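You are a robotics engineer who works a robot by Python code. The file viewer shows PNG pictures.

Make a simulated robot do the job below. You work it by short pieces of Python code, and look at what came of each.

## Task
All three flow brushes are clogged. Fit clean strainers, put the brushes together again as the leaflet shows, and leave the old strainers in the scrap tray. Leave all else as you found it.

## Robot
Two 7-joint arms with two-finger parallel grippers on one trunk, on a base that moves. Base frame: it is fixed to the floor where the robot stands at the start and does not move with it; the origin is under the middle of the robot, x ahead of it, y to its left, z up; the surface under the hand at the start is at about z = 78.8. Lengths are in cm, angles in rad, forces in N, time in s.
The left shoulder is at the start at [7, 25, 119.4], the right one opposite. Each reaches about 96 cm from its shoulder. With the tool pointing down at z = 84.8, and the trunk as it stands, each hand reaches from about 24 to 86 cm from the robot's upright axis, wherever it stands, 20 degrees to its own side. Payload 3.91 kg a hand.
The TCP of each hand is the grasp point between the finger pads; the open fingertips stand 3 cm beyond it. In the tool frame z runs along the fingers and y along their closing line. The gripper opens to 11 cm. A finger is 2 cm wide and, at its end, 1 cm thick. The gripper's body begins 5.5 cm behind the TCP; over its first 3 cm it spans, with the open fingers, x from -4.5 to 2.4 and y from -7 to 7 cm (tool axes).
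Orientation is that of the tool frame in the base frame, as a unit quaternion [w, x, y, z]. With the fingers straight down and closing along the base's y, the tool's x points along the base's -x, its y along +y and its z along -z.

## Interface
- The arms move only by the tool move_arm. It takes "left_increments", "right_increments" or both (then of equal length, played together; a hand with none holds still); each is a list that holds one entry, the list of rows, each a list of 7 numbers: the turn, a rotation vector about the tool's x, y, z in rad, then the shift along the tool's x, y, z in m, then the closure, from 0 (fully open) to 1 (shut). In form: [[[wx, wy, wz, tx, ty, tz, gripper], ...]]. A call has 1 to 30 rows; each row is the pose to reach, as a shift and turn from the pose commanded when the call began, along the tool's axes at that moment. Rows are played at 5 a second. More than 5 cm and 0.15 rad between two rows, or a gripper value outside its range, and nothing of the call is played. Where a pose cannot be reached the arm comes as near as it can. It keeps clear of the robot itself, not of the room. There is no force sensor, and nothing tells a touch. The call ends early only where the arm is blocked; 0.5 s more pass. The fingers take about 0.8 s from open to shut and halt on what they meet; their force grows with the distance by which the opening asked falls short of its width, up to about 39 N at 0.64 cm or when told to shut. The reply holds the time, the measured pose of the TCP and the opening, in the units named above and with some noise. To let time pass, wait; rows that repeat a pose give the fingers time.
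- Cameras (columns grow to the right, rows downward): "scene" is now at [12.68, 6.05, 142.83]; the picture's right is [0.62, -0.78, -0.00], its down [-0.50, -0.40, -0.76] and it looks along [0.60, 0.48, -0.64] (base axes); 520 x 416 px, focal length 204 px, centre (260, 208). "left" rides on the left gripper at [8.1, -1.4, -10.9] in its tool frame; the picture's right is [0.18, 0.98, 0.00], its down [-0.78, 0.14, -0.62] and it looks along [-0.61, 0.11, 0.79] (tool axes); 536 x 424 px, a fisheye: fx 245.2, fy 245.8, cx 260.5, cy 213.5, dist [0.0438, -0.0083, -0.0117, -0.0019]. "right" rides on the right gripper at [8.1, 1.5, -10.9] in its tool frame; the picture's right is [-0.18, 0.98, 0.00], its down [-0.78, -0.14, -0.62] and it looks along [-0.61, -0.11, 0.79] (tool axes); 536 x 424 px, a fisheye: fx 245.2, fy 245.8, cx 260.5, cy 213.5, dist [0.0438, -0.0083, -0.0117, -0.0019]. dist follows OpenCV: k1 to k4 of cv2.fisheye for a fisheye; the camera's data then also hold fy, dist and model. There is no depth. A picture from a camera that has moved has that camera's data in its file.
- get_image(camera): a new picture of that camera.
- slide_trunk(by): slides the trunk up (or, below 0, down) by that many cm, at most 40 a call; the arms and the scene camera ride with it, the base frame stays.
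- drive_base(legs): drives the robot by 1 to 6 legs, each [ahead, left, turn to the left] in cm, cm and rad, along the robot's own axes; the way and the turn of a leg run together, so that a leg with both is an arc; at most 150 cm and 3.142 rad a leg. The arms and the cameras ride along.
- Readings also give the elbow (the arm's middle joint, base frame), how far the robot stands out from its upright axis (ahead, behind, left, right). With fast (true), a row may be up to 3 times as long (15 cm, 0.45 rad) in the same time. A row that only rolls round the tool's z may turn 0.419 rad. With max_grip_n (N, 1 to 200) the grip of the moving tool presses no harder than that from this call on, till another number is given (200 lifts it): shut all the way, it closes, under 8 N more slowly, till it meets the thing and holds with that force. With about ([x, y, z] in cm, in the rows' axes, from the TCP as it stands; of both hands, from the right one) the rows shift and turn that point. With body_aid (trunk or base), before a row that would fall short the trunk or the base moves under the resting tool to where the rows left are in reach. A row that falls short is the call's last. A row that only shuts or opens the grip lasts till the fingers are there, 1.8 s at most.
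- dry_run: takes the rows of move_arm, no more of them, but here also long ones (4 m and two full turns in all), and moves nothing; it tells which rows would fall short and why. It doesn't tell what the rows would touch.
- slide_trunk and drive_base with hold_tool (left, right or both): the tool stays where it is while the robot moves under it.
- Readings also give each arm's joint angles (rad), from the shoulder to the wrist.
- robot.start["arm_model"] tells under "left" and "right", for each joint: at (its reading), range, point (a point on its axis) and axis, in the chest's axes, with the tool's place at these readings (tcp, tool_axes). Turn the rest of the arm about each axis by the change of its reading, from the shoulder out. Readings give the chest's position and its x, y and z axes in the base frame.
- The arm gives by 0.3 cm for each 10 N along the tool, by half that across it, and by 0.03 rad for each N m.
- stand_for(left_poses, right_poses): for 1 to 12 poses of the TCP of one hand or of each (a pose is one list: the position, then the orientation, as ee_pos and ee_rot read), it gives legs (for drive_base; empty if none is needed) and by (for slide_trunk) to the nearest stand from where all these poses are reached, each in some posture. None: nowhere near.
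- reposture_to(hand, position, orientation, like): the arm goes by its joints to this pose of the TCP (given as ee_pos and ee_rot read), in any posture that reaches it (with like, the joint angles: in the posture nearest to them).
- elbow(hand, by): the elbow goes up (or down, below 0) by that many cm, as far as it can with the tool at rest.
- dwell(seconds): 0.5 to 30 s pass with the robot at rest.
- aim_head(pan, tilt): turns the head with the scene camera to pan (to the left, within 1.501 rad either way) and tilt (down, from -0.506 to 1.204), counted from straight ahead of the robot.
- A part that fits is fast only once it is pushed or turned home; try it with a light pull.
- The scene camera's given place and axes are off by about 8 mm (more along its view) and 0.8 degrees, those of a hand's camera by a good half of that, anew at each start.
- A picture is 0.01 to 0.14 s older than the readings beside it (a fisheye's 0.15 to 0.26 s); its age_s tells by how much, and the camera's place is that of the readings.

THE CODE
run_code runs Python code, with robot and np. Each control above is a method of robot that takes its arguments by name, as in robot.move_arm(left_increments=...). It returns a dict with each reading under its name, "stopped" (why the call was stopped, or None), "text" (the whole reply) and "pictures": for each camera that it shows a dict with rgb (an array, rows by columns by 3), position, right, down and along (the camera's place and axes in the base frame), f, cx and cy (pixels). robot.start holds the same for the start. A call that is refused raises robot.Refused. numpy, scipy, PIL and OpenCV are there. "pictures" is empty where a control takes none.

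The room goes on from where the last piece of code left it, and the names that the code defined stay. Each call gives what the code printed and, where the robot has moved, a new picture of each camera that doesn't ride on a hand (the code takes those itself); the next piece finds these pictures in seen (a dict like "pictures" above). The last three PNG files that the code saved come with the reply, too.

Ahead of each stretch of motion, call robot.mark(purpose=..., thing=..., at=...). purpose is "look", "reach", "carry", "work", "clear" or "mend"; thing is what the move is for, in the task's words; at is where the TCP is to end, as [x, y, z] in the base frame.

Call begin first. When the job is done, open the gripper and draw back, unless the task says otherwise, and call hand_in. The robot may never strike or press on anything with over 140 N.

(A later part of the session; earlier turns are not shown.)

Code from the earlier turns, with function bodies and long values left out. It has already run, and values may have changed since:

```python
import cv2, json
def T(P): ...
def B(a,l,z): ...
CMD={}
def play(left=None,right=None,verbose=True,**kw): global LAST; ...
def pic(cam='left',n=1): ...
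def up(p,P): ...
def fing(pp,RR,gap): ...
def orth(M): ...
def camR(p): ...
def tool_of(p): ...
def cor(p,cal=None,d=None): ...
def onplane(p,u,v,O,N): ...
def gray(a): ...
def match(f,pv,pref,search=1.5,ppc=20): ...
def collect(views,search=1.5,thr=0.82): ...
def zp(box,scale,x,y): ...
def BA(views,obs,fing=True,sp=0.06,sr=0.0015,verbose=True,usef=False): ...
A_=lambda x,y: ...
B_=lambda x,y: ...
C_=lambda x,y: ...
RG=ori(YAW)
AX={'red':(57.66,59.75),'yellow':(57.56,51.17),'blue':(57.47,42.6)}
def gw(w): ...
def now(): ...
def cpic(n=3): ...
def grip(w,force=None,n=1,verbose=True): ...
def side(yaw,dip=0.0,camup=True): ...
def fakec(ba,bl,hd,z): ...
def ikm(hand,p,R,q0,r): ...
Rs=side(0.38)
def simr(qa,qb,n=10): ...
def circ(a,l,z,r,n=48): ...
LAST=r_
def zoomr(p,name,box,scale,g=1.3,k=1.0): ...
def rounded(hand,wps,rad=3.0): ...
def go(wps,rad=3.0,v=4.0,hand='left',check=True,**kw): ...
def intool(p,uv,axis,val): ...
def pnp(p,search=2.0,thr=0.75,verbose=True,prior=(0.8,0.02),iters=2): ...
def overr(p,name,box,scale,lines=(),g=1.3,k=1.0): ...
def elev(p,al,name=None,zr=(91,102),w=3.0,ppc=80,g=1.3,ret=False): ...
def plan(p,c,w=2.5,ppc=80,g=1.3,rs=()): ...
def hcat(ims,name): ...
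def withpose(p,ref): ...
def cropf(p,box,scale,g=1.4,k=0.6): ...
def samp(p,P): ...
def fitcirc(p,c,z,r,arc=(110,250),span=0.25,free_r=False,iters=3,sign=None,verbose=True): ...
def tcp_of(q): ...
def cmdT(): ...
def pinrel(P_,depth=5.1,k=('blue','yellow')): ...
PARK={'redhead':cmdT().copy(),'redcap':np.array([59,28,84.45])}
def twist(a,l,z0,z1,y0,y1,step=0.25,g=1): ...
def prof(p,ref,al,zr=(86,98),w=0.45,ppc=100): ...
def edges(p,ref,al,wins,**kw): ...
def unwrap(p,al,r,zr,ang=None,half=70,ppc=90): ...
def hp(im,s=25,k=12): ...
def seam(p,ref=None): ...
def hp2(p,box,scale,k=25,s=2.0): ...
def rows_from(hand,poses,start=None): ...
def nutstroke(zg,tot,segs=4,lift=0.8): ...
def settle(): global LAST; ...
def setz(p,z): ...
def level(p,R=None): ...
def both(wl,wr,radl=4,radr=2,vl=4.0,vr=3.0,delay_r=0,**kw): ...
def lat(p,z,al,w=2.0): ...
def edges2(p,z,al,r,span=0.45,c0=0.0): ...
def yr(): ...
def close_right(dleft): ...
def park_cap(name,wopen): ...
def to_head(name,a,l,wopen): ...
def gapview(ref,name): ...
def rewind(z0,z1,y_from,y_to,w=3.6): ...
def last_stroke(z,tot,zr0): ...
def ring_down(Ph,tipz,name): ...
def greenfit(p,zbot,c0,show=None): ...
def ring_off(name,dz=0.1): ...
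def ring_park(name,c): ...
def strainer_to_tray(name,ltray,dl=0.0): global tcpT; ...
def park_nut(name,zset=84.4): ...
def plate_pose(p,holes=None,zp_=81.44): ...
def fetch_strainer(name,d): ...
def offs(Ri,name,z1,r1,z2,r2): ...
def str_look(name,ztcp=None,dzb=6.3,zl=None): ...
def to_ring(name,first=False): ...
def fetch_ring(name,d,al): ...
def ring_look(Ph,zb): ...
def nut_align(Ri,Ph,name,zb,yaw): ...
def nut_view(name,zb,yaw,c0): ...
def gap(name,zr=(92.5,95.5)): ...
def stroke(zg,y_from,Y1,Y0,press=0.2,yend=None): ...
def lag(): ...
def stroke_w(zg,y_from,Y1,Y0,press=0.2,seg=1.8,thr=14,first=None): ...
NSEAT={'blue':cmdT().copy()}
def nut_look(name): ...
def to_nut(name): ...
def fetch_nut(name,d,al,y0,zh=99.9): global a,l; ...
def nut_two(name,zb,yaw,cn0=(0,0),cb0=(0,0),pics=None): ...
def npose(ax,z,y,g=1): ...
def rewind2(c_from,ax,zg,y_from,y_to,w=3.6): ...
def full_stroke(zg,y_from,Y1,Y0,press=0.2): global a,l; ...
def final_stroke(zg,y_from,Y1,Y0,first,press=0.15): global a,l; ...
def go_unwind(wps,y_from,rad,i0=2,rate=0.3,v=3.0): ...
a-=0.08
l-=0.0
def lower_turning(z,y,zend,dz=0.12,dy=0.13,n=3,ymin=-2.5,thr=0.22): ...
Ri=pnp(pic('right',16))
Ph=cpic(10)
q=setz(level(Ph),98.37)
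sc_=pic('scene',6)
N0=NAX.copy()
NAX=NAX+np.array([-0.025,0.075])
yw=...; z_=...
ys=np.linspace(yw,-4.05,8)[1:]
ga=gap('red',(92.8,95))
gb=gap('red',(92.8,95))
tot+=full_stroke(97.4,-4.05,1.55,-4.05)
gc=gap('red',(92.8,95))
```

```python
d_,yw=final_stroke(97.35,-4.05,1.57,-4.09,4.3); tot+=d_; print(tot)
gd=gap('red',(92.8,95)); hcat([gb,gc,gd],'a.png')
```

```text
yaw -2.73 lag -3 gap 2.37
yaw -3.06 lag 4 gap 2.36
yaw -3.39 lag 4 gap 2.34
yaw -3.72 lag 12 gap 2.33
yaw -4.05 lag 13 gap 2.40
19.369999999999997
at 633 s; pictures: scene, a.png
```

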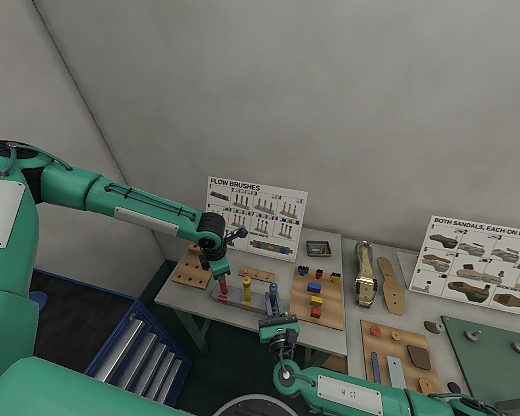

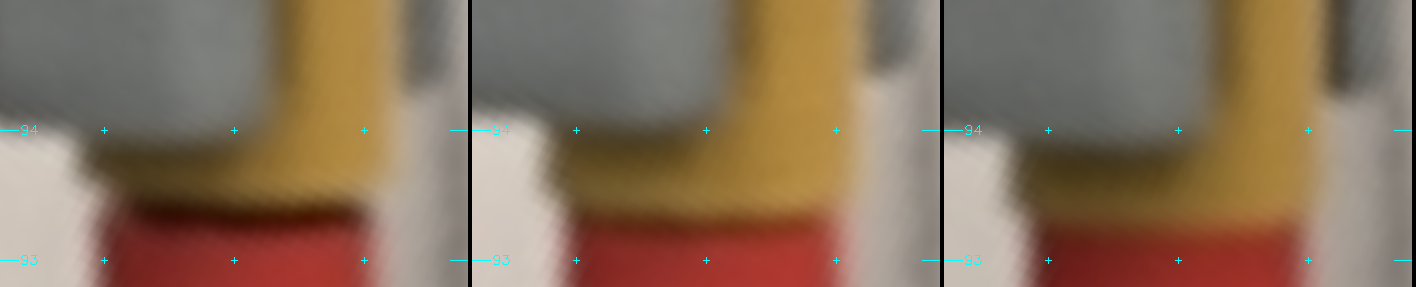

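```python
robot.mark(purpose='clear',thing='nut on the red flow brush',at=list(map(float,B(a,l,101))))
grip(3.8); NSEAT['red']=cmdT().copy()
c=cmdT(); pa,pl_,pz=PARK['redhead']
robot.mark(purpose='reach',thing='head of the red flow brush',at=list(map(float,B(pa,pl_,pz))))
go_unwind([(B(c[0],c[1],101.5),RG,None,1.5),(B(c[0]+1.2,c[1]-2,103.3),RG),(B(69,36,103),RG),(B(pa,pl_+0.3,96),RG,gw(3.8)),(B(pa,pl_,92),RG,None,3.0),(B(pa,pl_,90),RG,None,1.2)],yw,rad=[1,2,4,3,0],i0=1,rate=0.32,v=2.9); settle()
Ri=pnp(pic('right',4)); Ph=cpic(5)
q=setz(level(Ph),LAST['left_ee_pos'][2]); t5=tcp_of(q); print(t5)
hcat([elev(Ri,AX['red'],zr=(92,98),ppc=90,w=1.6,g=1.4),cropf(Ph,(200,180,360,320),5),plan(q,(t5[0],t5[1],84.8),2.5,100,1.8)],'a.png')
```

```text
left t 634.2 T [57.76 59.82 97.28] err [ 0.01 -0.05  0.08] rot err [ 1. -4.  2.] gap 3.78 q [1.73, 0.831, -2.196, 2.14, 1.375, -1.093, -2.728]
left t 639.3 T [73.14 27.28 89.98] err [-0.08 -0.07 -0.02] rot err [0. 0. 0.] gap 3.78 q [1.463, -0.068, -2.028, 1.126, 1.665, -1.119, 1.197]
   elbow [ 58.89  57.94 125.16] 21
pnp 21 rms 0.23 [-0.28 -0.6   0.37] [ 4.97 12.77 -6.88]
[73.23 27.35 89.99]
at 640 s; pictures: scene, a.png
```

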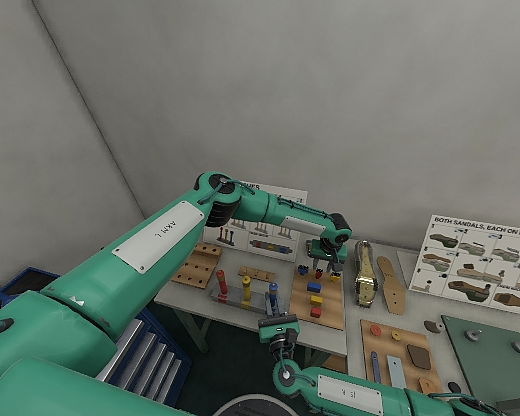

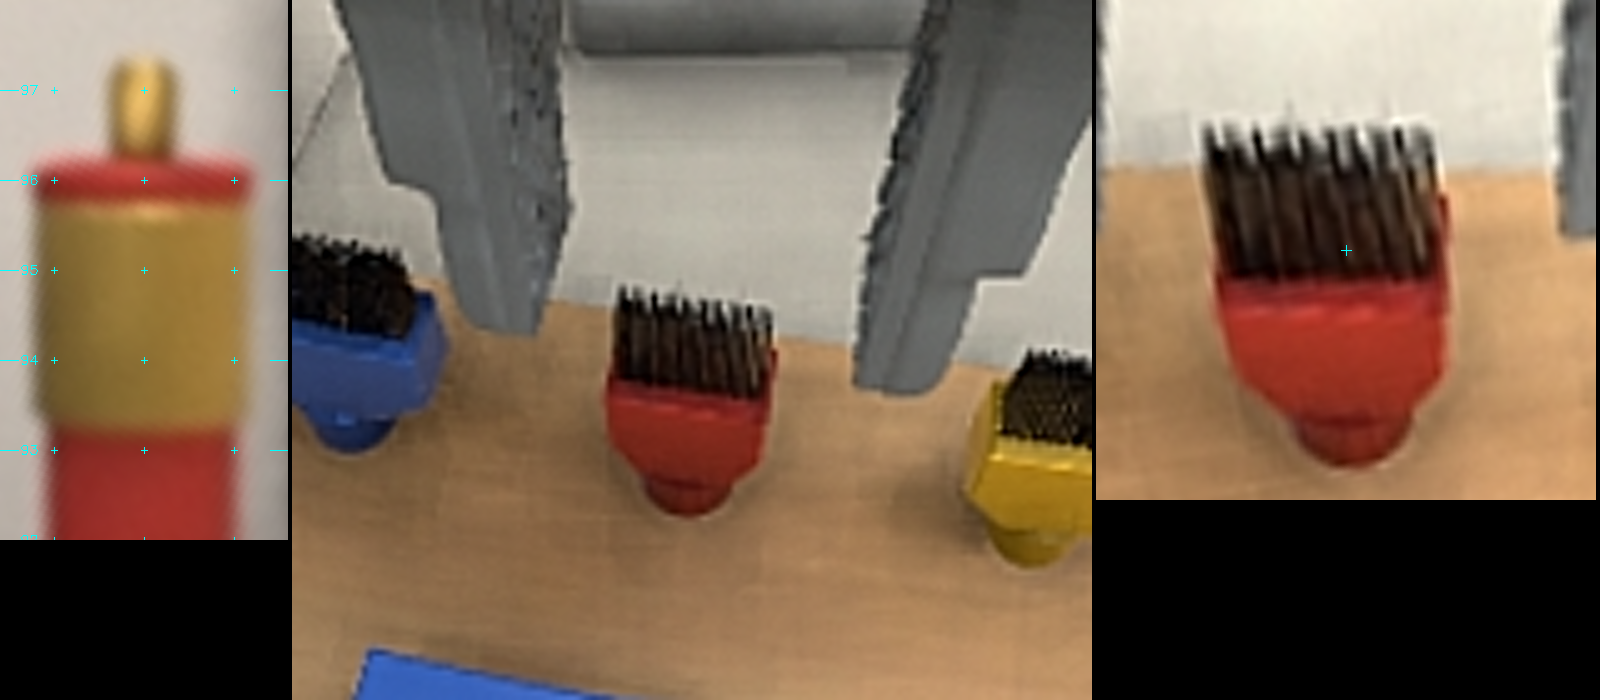

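```python
def head_look(Ph):
    q=setz(level(Ph),0.5*(LAST['left_ee_pos'][2]+cmdT()[2])); t5=tcp_of(q)[:2]
    cf,_=fitcirc(q,t5,80.65,0.775,arc=[(120,240)],span=0.4); print('foot - tcp',cf-t5)
    return cf-t5,[cropf(Ph,(200,180,360,320),4),plan(q,(*cf,80.65),1.8,110,1.8,(0.775,)),plan(q,(*cf,84.5),2.4,100,1.8,(0.6,))]
d,ims=head_look(Ph); hcat(ims,'a.png')
```

```text
circle [73.37 27.53] z 80.65 r 0.775 rms 0.009
foot - tcp [0.15 0.18]
at 640 s; pictures: a.png
```

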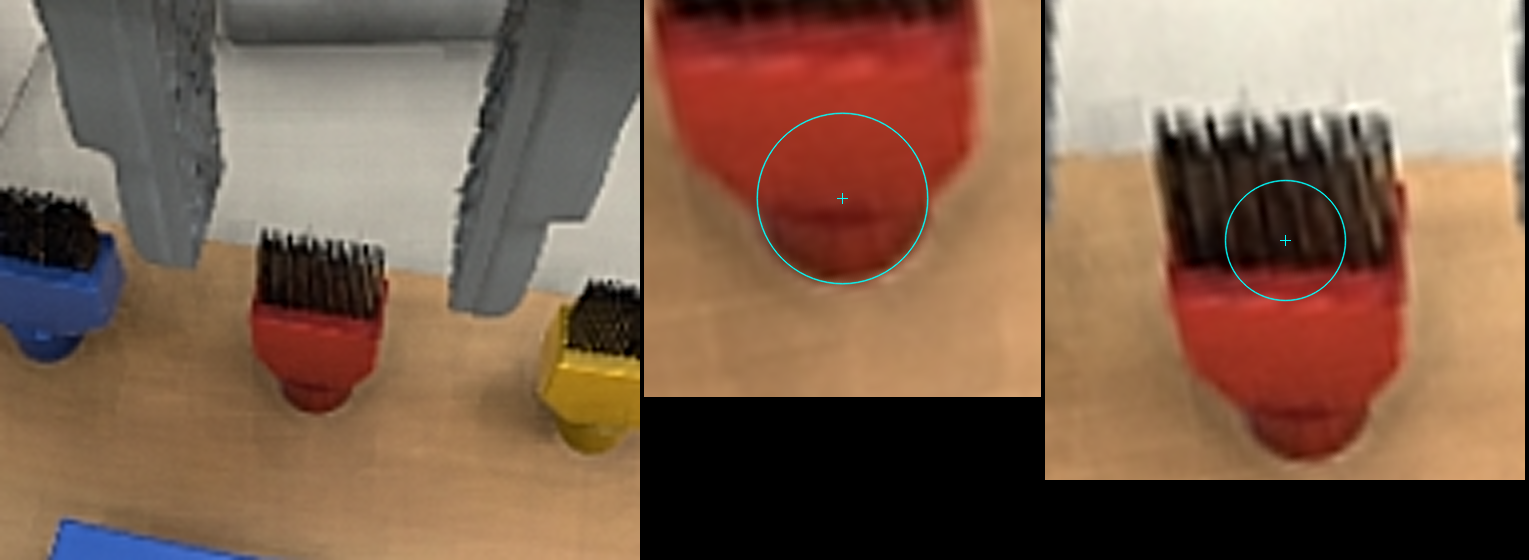

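```python
HW={'red':2.28,'yellow':3.07,'blue':3.9}
def fetch_head(name,d,al,zh=102.8,via=(66,38,105.5)):
    global a,l
    c=cmdT(); c[:2]+=d; c[2]=85.75
    go([(B(c[0],c[1],88),RG),(B(*c),RG,gw(HW[name]+1.0))],v=1.3,rad=0.5); play(left=[(B(*c),RG,1)]*4,max_grip_n=32); assert abs(LAST['left_finger_gap']-HW[name])<0.15
    a,l=al
    robot.mark(purpose='carry',thing='head of the %s flow brush'%name,at=list(map(float,B(a,l,101.3))))
    go([(B(c[0],c[1],88.3),RG,None,0.8),(B(c[0],c[1],96),RG),(B(*via),RG),(B(a+1.5,l-2.5,105.7),RG),(B(a,l,104.8),RG,None,2.0),(B(a,l,zh),RG,None,0.8)],rad=[0,3,4,1.5,0.3]); settle()
    assert abs(LAST['left_finger_gap']-HW[name])<0.15
fetch_head('red',np.array([0.12,0.14]),(57.75,59.88))
def head_two(name,zb,cn0=(0,0),ztcp=None):
    Ri,Ph=pnp(pic('right',6),verbose=False),cpic(6)
    n_=B(*AX[name],0)-Ri['position']; n_[2]=0; n_/=np.linalg.norm(n_); nv=T(n_)[:2]; u=np.array([nv[1],-nv[0]])
    eb=edges2(Ri,95.0,AX[name],1.21,0.35); es=edges2(Ri,96.75,AX[name],0.375,0.2,c0=eb.mean()); en=edges2(Ri,zb+0.3,AX[name],0.775,0.45,c0=eb.mean())
    print('right: nut %.3f spigot %.3f neck %.3f (w %.2f)'%(eb.mean(),es.mean(),en.mean(),en[1]-en[0]),u)
    q=setz(level(Ph),ztcp or zb+5.1); t5=tcp_of(q)[:2]
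    cn,_=fitcirc(q,t5+cn0,zb,0.775,arc=[(125,235)],span=0.25,verbose=False)
    cb,_=fitcirc(q,cn,93.35,1.2,arc=[(125,235)],span=0.35,verbose=False)
    e1=edges2(q,90.3,t5,1.07,0.45)
    n_=B(*t5,0)-q['position']; n_[2]=0; n_/=np.linalg.norm(n_); nl=T(n_)[:2]; ul=np.array([nl[1],-nl[0]])
    d=np.linalg.solve(np.array([u,ul]),[eb.mean()-en.mean(),e1.mean()-(cn-t5)@ul])
    print('neck-tcp',cn-t5,'left lateral',e1,'left cam nut - neck',cb-cn,'=> two views nut - neck',d)
    hcat([elev(Ri,AX[name],zr=(95,101),ppc=90,w=2.4,g=1.4),cropf(Ph,(235,190,325,310),4.5,g=1.7),plan(q,(*cn,zb),1.8,110,2.0,(0.775,)),plan(q,(*cb,93.35),1.8,110,2.0,(1.2,))],'a.png')
    return d
d=head_two('red',LAST['left_ee_pos'][2]-5.1)
```

```text
left t 641.5 T [73.29 27.29 85.71] err [-0.06 -0.2  -0.04] rot err [-3.  4.  0.] gap 3.3 q [1.391, -0.099, -2.058, 1.035, 1.655, -1.08, 1.155]
   elbow [ 58.21  56.54 122.26]
left t 642.9 T [73.41 27.39 85.72] err [ 0.06 -0.1  -0.03] rot err [-5.  7.  0.] gap 2.3 q [1.389, -0.101, -2.056, 1.03, 1.656, -1.086, 1.152]
left t 647.8 T [ 57.84  59.68 102.82] err [ 0.09 -0.2   0.02] rot err [-3.  8.  0.] gap 2.28 q [1.862, 0.857, -2.173, 2.185, 1.511, -1.157, 1.281]
   elbow [ 46.37  91.5  136.89]
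right: nut -0.035 spigot -0.011 neck -0.024 (w 1.52) [ 0.9  -0.43]
neck-tcp [-0.22 -0.05] left lateral [-1.04  1.21] left cam nut - neck [0.16 0.01] => two views nut - neck [-0.04 -0.07]
at 648 s; pictures: scene, a.png
```

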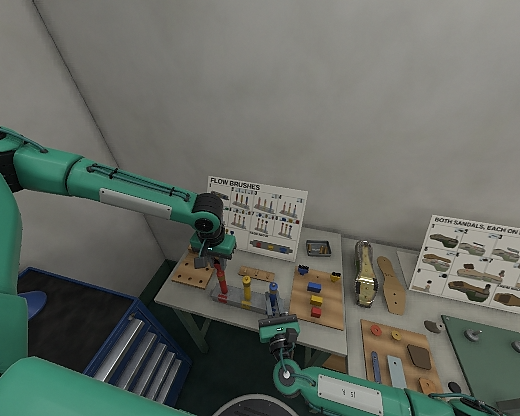

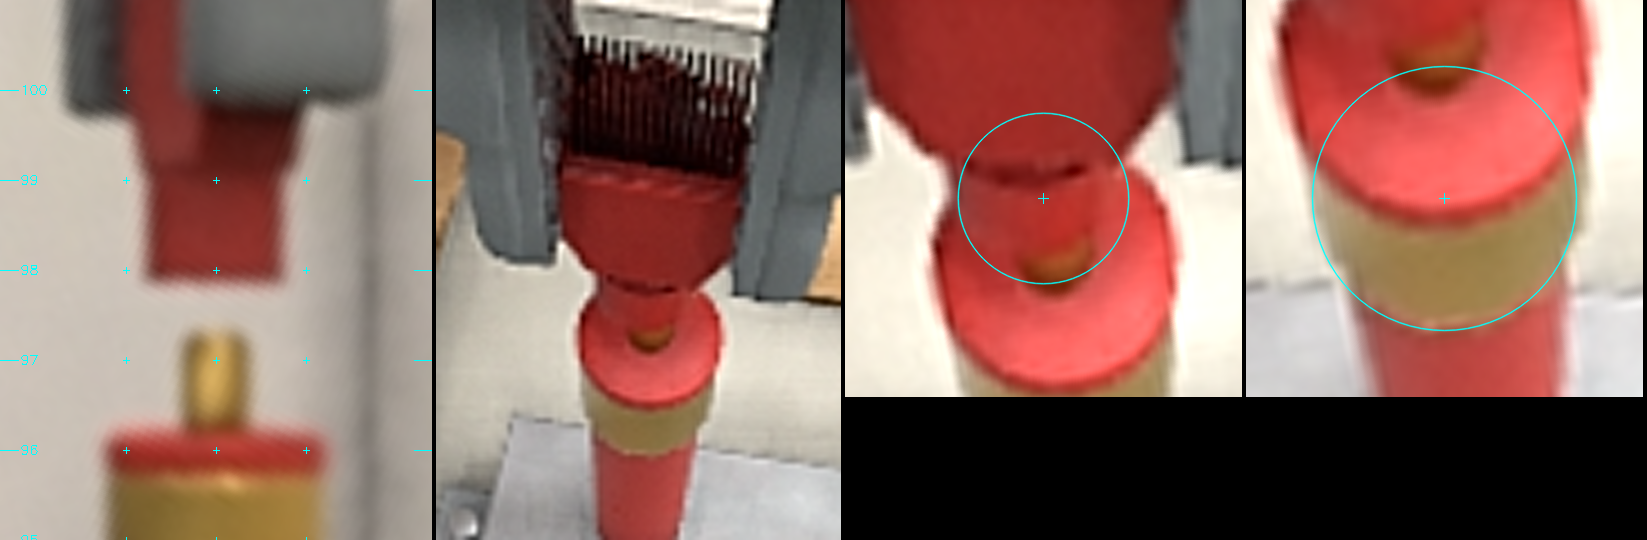

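```python
a-=0.05; l-=0.04
go([(B(a,l,101.75),RG,None,0.35)],rad=0); e=LAST['left_ee_pos'][2]-101.75
if e<0.25:
    robot.mark(purpose='work',thing='head of the red flow brush',at=list(map(float,B(a,l,101.15))))
    go([(B(a,l,101.05),RG,None,0.3)],rad=0)
settle(); print(LAST['left_ee_pos'][2])
def hv(name,zr=(92.5,101),ppc=80): return elev(pnp(pic('right',6),verbose=False),AX[name],zr=zr,ppc=ppc,w=2.4,g=1.4)
h0=hv('red'); hcat([h0,cropf(cpic(4),(235,190,325,310),5,g=1.7)],'a.png')
```

```text
left t 649.3 T [ 57.82  59.63 102.02] err [ 0.12 -0.21  0.27] rot err [-3.  8.  0.] gap 2.28 q [1.843, 0.85, -2.176, 2.18, 1.492, -1.147, 1.29]
   elbow [ 46.69  91.19 136.51]
102.02
at 650 s; pictures: scene, a.png
```

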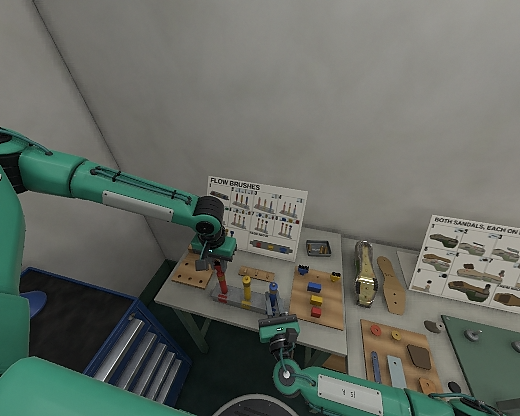

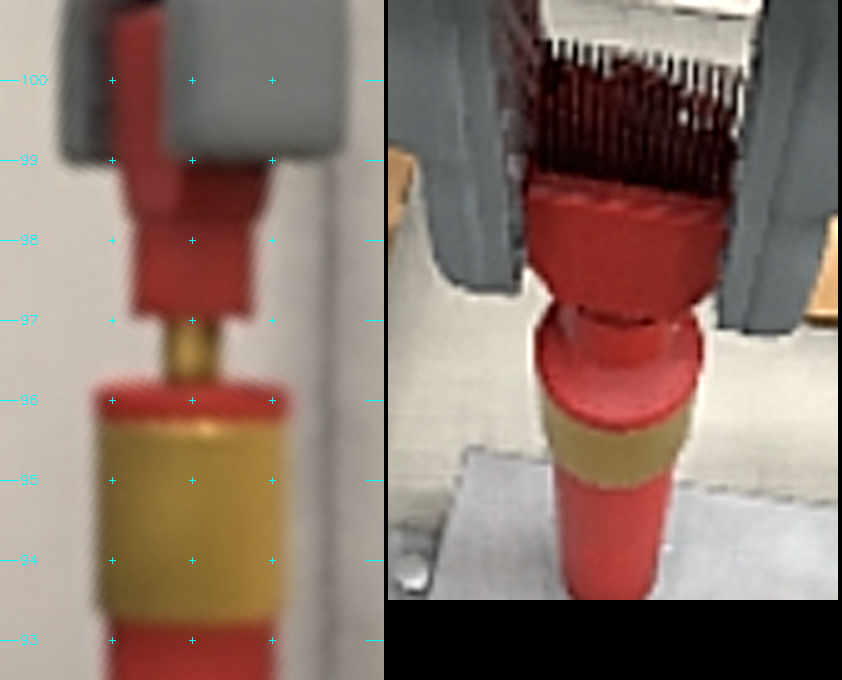

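```python
robot.mark(purpose='work',thing='head of the red flow brush',at=list(map(float,B(a,l,101.15))))
go([(B(a,l,100.95),RG,None,0.3)],rad=0); settle(); print(LAST['left_ee_pos'][2])
h1=hv('red'); hcat([h0,h1],'a.png')
```

```text
left t 651.0 T [ 57.77  59.6  101.74] err [ 0.07 -0.24  0.79] rot err [ 0. -2. -2.] gap 2.28 q [1.834, 0.852, -2.178, 2.182, 1.475, -1.14, 1.297]
   elbow [ 46.89  91.56 136.39]
101.73
at 652 s; pictures: scene, a.png
```

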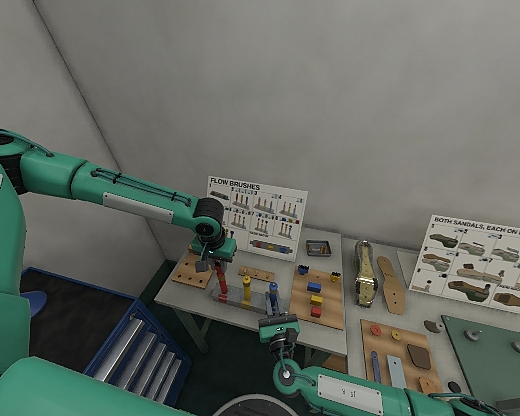

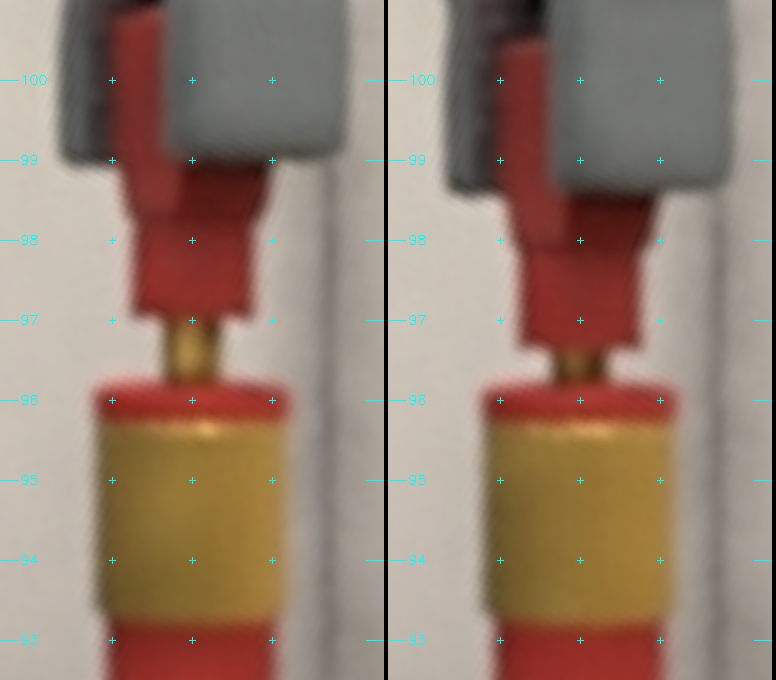

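```python
def press(z0,zhome,zmin,step=0.2):
    z=z0
    while z>zmin+1e-6:
        z=max(zmin,z-step); play(left=[(B(a,l,z),RG,1)],verbose=False,max_grip_n=200); zm=LAST['left_ee_pos'][2]; print('  cmd %.2f at %.2f  (%.0f N)'%(z,zm,(zm-z)*33))
        if zm<zhome+0.1 or LAST['stopped']: break
    settle(); return z
z_=press(100.95,101.25,100.35)
h2=hv('red'); hcat([h1,h2],'a.png')
```

```text
cmd 100.75 at 101.39  (21 N)
  cmd 100.55 at 101.16  (20 N)
at 653 s; pictures: scene, a.png
```

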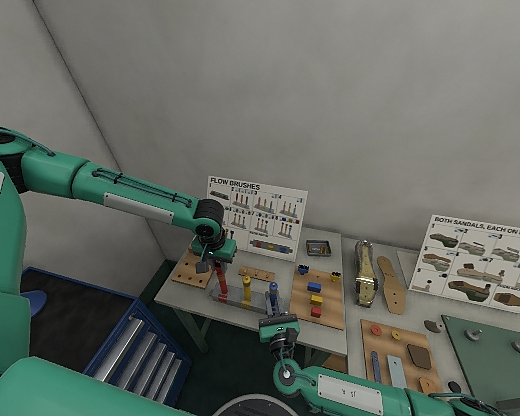

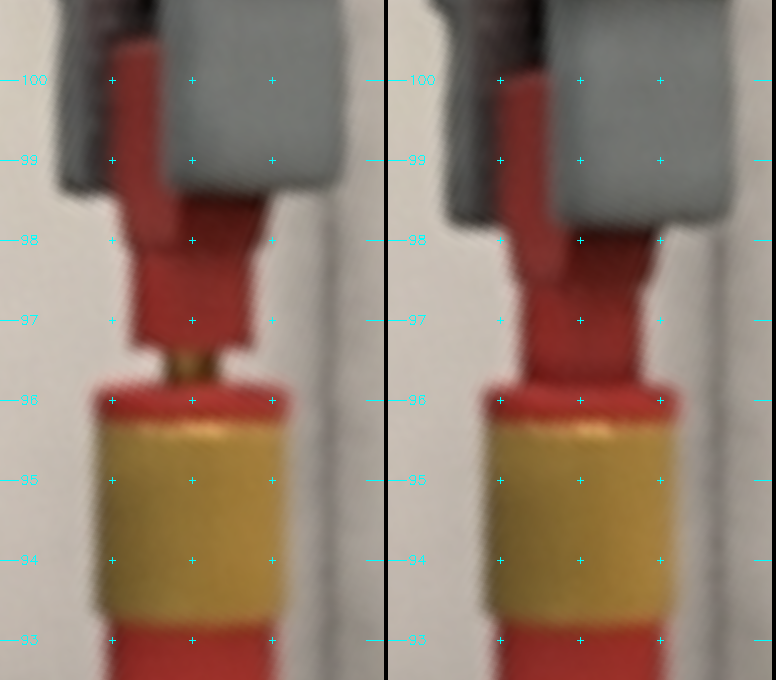

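```python
play(left=[(B(a,l,100.4),RG,1),(B(a,l,100.25),RG,1)],verbose=False); print('pressed',LAST['left_ee_pos'][2]); settle(); h3=hv('red',(91,101),70)
go([(B(a,l,101.75),RG,None,0.5)],rad=0); settle(); h4=hv('red',(91,101),70)
hcat([h3,h4],'a.png')
```

```text
pressed 101.15
left t 655.6 T [ 57.76  59.61 101.82] err [ 0.06 -0.23  0.07] rot err [2. 0. 0.] gap 2.27 q [1.829, 0.862, -2.161, 2.189, 1.477, -1.154, 1.297]
   elbow [ 46.48  91.3  135.98]
at 656 s; pictures: scene, a.png
```

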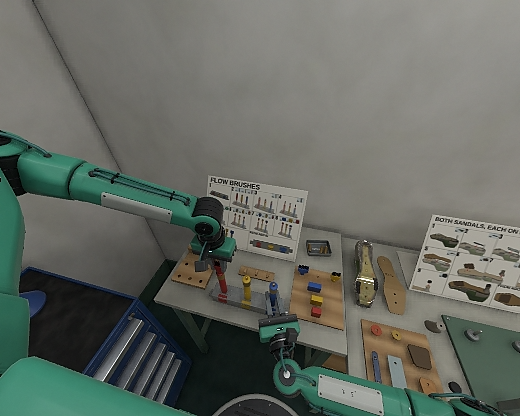

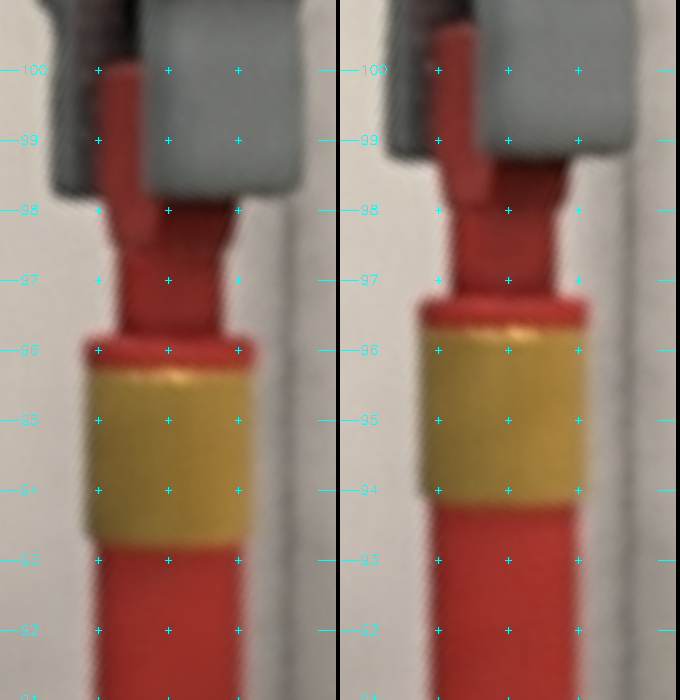

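```python
go([(B(a,l,100.95),RG,None,0.4)],rad=0)
robot.mark(purpose='clear',thing='head on the red flow brush',at=list(map(float,B(a,l,105.5))))
grip(3.6); HSEAT={'red':cmdT().copy()}
def to_parked_head(name,w):
    c=cmdT(); pa,pl_,pz=PARK[name+'head']
    robot.mark(purpose='reach',thing='head of the %s flow brush'%name,at=list(map(float,B(pa,pl_,85.75))))
    go([(B(c[0],c[1],105.3),RG,None,1.8),(B(c[0]+1.5,c[1]-2,106.5),RG),(B(69,pl_+9,104),RG),(B(pa,pl_+0.3,96),RG,gw(w)),(B(pa,pl_,92),RG,None,3.0),(B(pa,pl_,90),RG,None,1.2)],rad=[1,2,4,3,0]); settle()
to_parked_head('yellow',4.6)
Ph=cpic(5); d,ims=head_look(Ph); hcat([hv('red',(92,103),50)]+ims,'a.png')
```

```text
left t 657.1 T [ 57.67  59.72 101.27] err [-0.03 -0.12  0.32] rot err [2. 0. 0.] gap 2.27 q [1.817, 0.86, -2.164, 2.183, 1.464, -1.147, 1.297]
   elbow [ 46.67  91.43 135.49]
left t 657.9 T [ 57.52  59.76 100.95] err [-0.18 -0.08  0.  ] rot err [2. 0. 0.] gap 3.58 q [1.812, 0.86, -2.166, 2.183, 1.461, -1.143, 1.299]
left t 662.5 T [73.22 21.59 90.13] err [ 0.05 -0.    0.13] rot err [-3.  4.  0.] gap 4.61 q [1.426, -0.213, -2.009, 0.937, 1.7, -1.159, 1.155]
   elbow [ 57.61  52.4  123.84]
circle [73.24 21.66] z 80.65 r 0.775 rms 0.014
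foot - tcp [0.07 0.07]
at 663 s; pictures: scene, a.png
```

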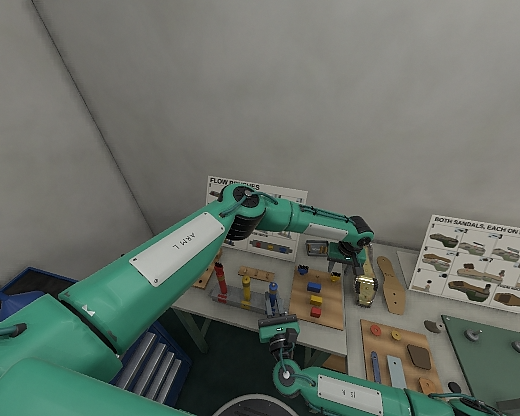

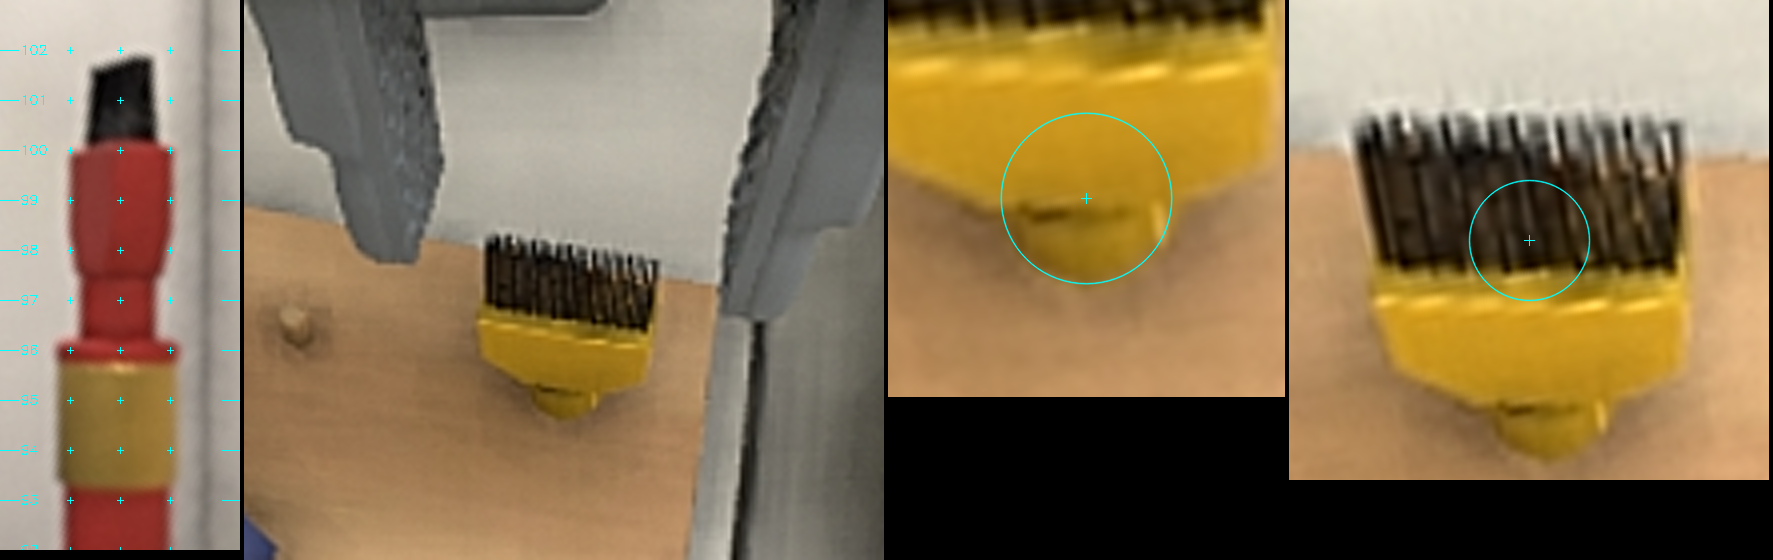

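```python
fetch_head('yellow',np.array([0.03,0.06]),(57.58,51.25),zh=102.65,via=(66,34,105.5))
d=head_two('yellow',LAST['left_ee_pos'][2]-5.0)
```

```text
left t 664.7 T [73.06 21.64 85.72] err [-0.14 -0.01 -0.03] rot err [-3.  8. -2.] gap 4.09 q [1.339, -0.239, -2.021, 0.846, 1.662, -1.131, 1.117]
   elbow [ 56.78  51.13 120.74]
left t 666.1 T [73.1  21.7  85.64] err [-0.1   0.05 -0.11] rot err [-1.  6.  1.] gap 3.11 q [1.339, -0.237, -2.019, 0.848, 1.662, -1.129, 1.115]
left t 671.0 T [ 57.63  51.09 102.55] err [ 0.05 -0.16 -0.1 ] rot err [-1.  4. -2.] gap 3.11 q [1.805, 0.628, -2.096, 2.145, 1.522, -1.148, 1.477]
   elbow [ 52.52  84.45 137.2 ]
right: nut 0.039 spigot 0.014 neck 0.078 (w 1.55) [ 0.8 -0.6]
neck-tcp [-0.16  0.03] left lateral [-1.09  1.08] left cam nut - neck [ 0.18 -0.02] => two views nut - neck [-0.09 -0.05]
at 672 s; pictures: scene, a.png
```

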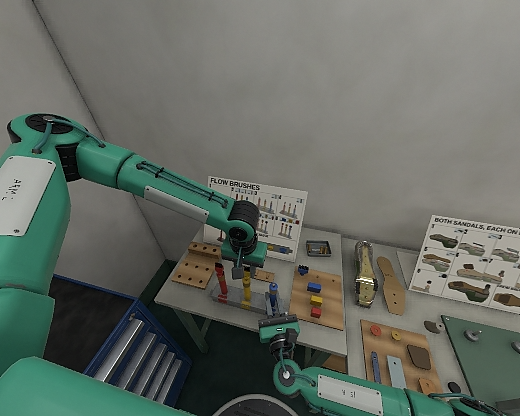

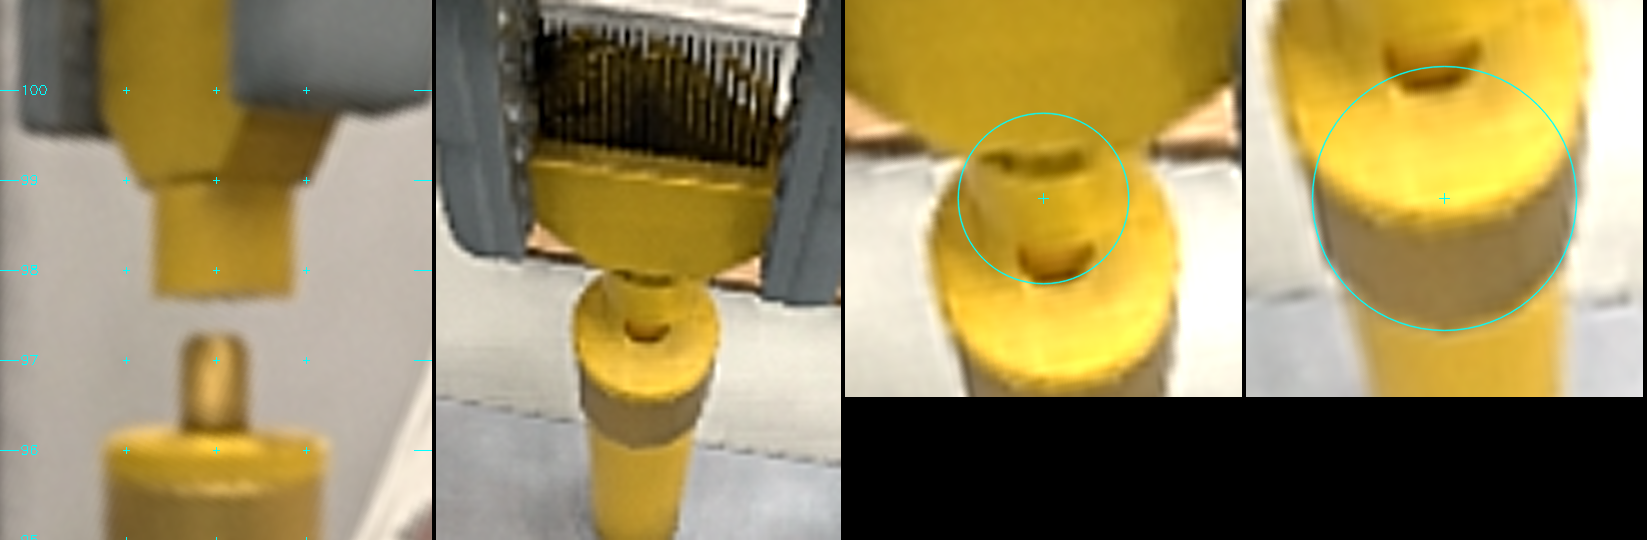

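```python
a-=0.08; l-=0.0
go([(B(a,l,101.6),RG,None,0.35)],rad=0); settle()
h0=hv('yellow'); hcat([h0,cropf(cpic(4),(235,190,325,310),5,g=1.7)],'a.png')
```

```text
left t 672.8 T [ 57.53  51.12 101.79] err [ 0.03 -0.13  0.19] rot err [-0.  2. -2.] gap 3.11 q [1.787, 0.625, -2.103, 2.142, 1.501, -1.141, 1.485]
   elbow [ 52.82  84.33 136.85]
at 673 s; pictures: scene, a.png
```

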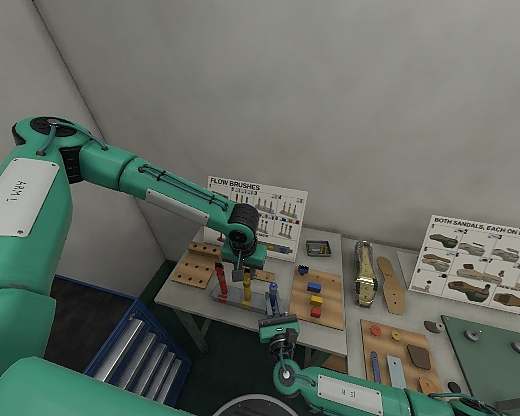

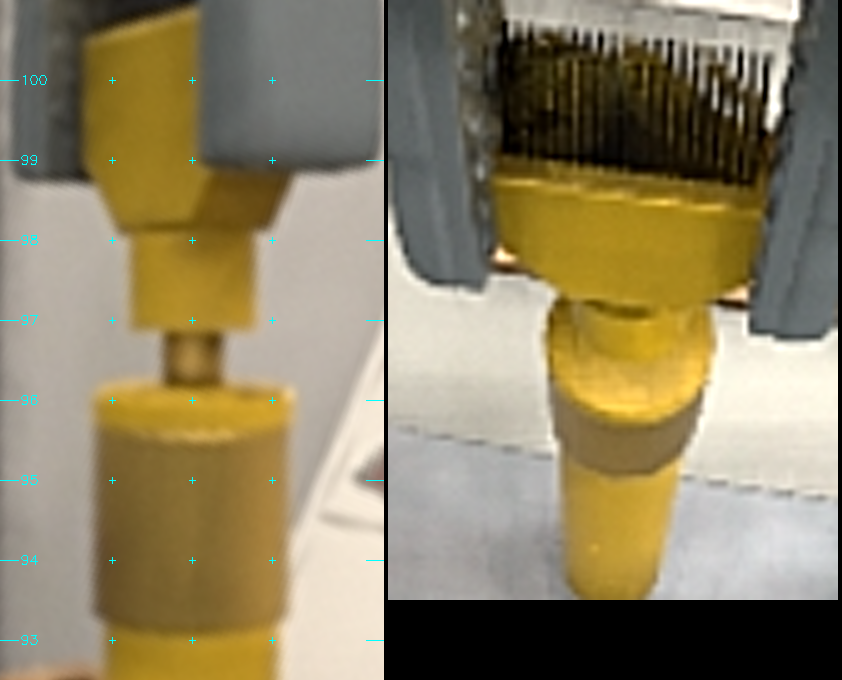

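```python
robot.mark(purpose='work',thing='head of the yellow flow brush',at=list(map(float,B(a,l,101.07))))
go([(B(a,l,100.15),RG,None,0.3)],rad=0,max_grip_n=200); settle(); print('pressed',LAST['left_ee_pos'][2]); h3=hv('yellow',(91,101),70)
if LAST['left_ee_pos'][2]<101.22:
    go([(B(a,l,101.55),RG,None,0.5)],rad=0); settle()
h4=hv('yellow',(91,101),70); hcat([h3,h4],'a.png')
```

```text
left t 675.0 T [ 57.64  51.08 101.31] err [ 0.14 -0.17  1.16] rot err [-5. -7.  1.] gap 3.12 q [1.77, 0.616, -2.105, 2.136, 1.477, -1.136, 1.496]
   elbow [ 53.08  84.34 136.54]
pressed 101.3
at 676 s; pictures: scene, a.png
```

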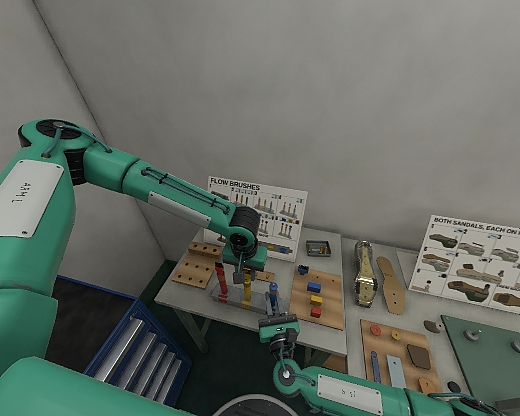

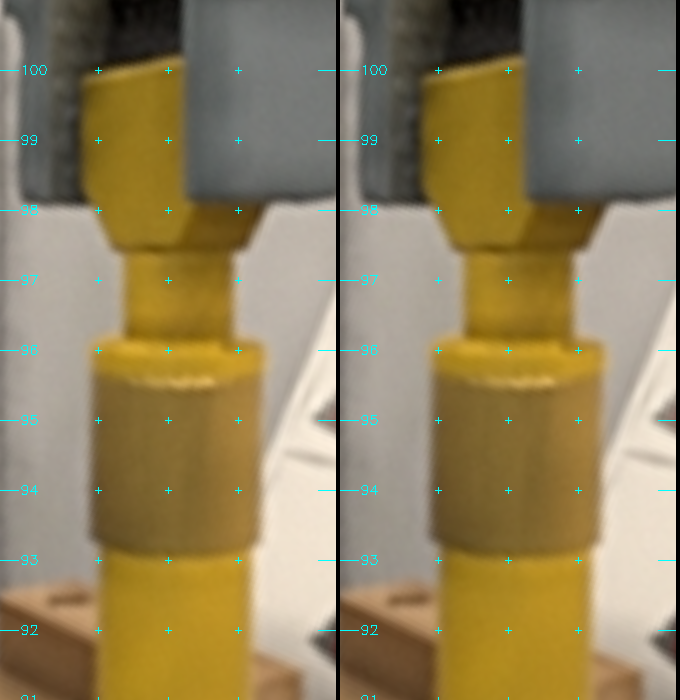

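```python
go([(B(a,l,101.65),RG,None,0.5)],rad=0); settle()
h4=hv('yellow',(91,101),70); hcat([h3,h4],'a.png')
```

```text
left t 676.8 T [ 57.52  51.2  101.6 ] err [ 0.02 -0.05 -0.05] rot err [-5.  3. -2.] gap 3.11 q [1.785, 0.621, -2.11, 2.142, 1.494, -1.134, 1.491]
   elbow [ 52.77  84.18 136.65]
at 677 s; pictures: scene, a.png
```

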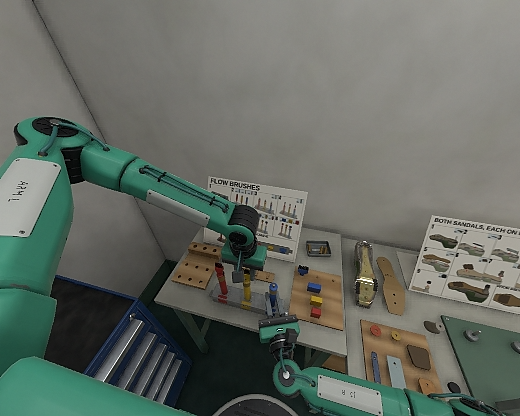

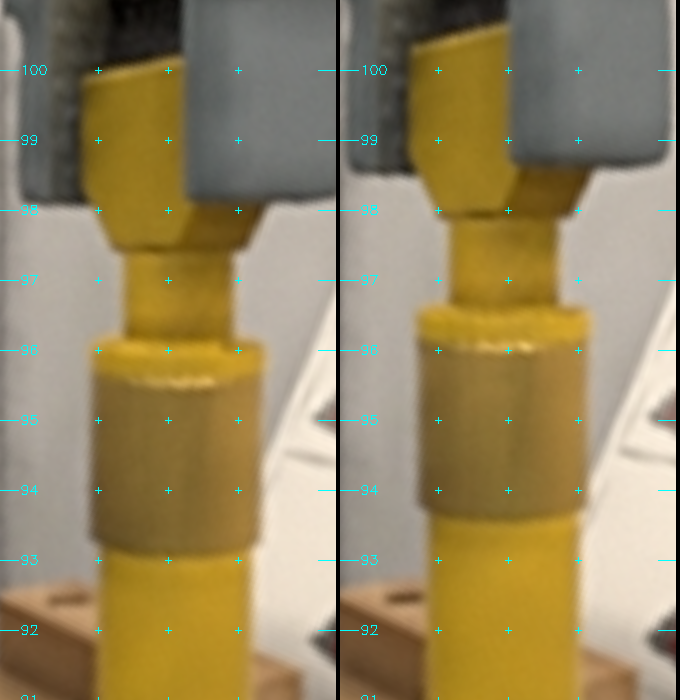

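```python
go([(B(a,l,100.95),RG,None,0.4)],rad=0)
robot.mark(purpose='clear',thing='head on the yellow flow brush',at=list(map(float,B(a,l,105.5))))
grip(4.4); HSEAT['yellow']=cmdT().copy()
c=cmdT(); pa,pl_,pz=PARK['bluehead']
robot.mark(purpose='reach',thing='head of the blue flow brush',at=list(map(float,B(pa,pl_,85.75))))
go([(B(c[0],c[1],105.3),RG,None,1.8),(B(c[0]+1.8,c[1]-1.7,106.5),RG),(B(69,38,104),RG),(B(pa,pl_+0.2,96),RG,gw(5.3)),(B(pa,pl_,92),RG,None,3.0),(B(pa,pl_,90),RG,None,1.2)],rad=[1,2,4,3,0]); settle()
Ph=cpic(5); d,ims=head_look(Ph); hcat([hv('yellow',(92,103),50)]+ims,'a.png')
```

```text
left t 678.5 T [ 57.48  51.17 101.15] err [-0.02 -0.08  0.2 ] rot err [-5.  3.  1.] gap 3.11 q [1.775, 0.618, -2.114, 2.136, 1.482, -1.129, 1.492]
   elbow [ 53.23  84.25 136.49]
left t 679.0 T [ 57.54  51.13 100.87] err [ 0.04 -0.12 -0.08] rot err [-5.  3.  1.] gap 4.39 q [1.772, 0.618, -2.115, 2.135, 1.48, -1.127, 1.492]
left t 682.3 T [73.51 33.41 89.94] err [ 0.01 -0.17 -0.06] rot err [-1.  4. -4.] gap 5.35 q [1.482, 0.073, -2.033, 1.26, 1.632, -1.098, 1.192]
   elbow [ 59.59  63.49 125.9 ]
circle [73.53 33.65] z 80.65 r 0.775 rms 0.011
foot - tcp [0.03 0.07]
at 683 s; pictures: scene, a.png
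```

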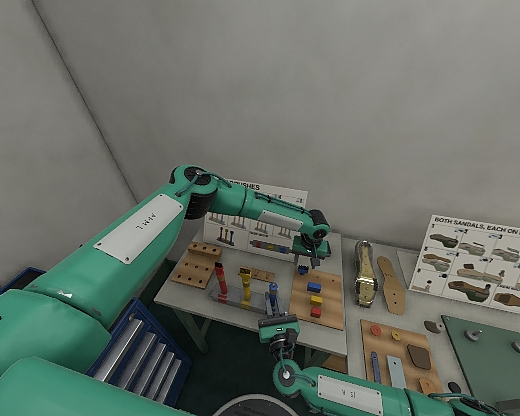

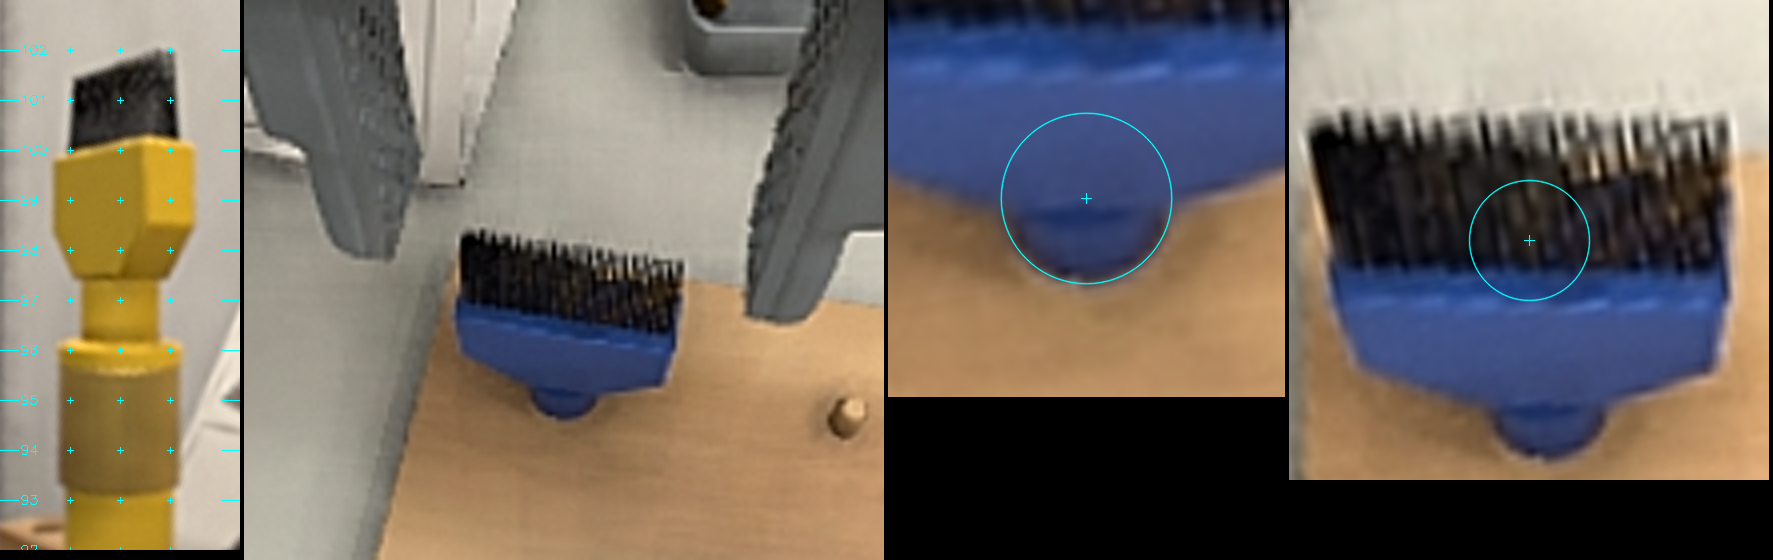

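```python
fetch_head('blue',np.array([0.02,0.06]),(57.5,42.72),zh=102.7,via=(67,36,104.5))
robot.mark(purpose='clear',thing='barrel of the blue flow brush',at=list(map(float,CMD['right'][0])))
play(right=[(CMD['right'][0],Rs,gw(4.0))]*2); settle()
d=head_two('blue',LAST['left_ee_pos'][2]-5.0)
```

```text
left t 684.6 T [73.37 33.44 85.78] err [-0.15 -0.2   0.03] rot err [-3.  4. -4.] gap 4.96 q [1.419, 0.047, -2.063, 1.187, 1.613, -1.054, 1.166]
   elbow [ 59.02  62.31 123.4 ]
left t 685.9 T [73.34 33.5  85.79] err [-0.18 -0.14  0.04] rot err [-4.  1. -2.] gap 3.88 q [1.419, 0.047, -2.065, 1.189, 1.611, -1.054, 1.169]
left t 689.2 T [ 57.66  42.63 102.53] err [ 0.16 -0.09 -0.17] rot err [-5.  3. -2.] gap 3.88 q [1.787, 0.396, -2.047, 2.049, 1.574, -1.138, 1.606]
   elbow [ 56.36  75.94 137.54]
right t 690.5 T [56.43 42.23 89.03] err [ 0.12 -0.04 -0.17] rot err [ 3.  2. -4.] gap 3.97 q [0.49, 0.396, -1.635, 1.812, -1.176, -1.168, -1.395]
right: nut -0.065 spigot -0.039 neck 0.011 (w 1.58) [ 0.49 -0.87]
neck-tcp [-0.2  -0.09] left lateral [-1.17  1.04] left cam nut - neck [0.2  0.17] => two views nut - neck [0.1  0.15]
at 691 s; pictures: scene, a.png
```

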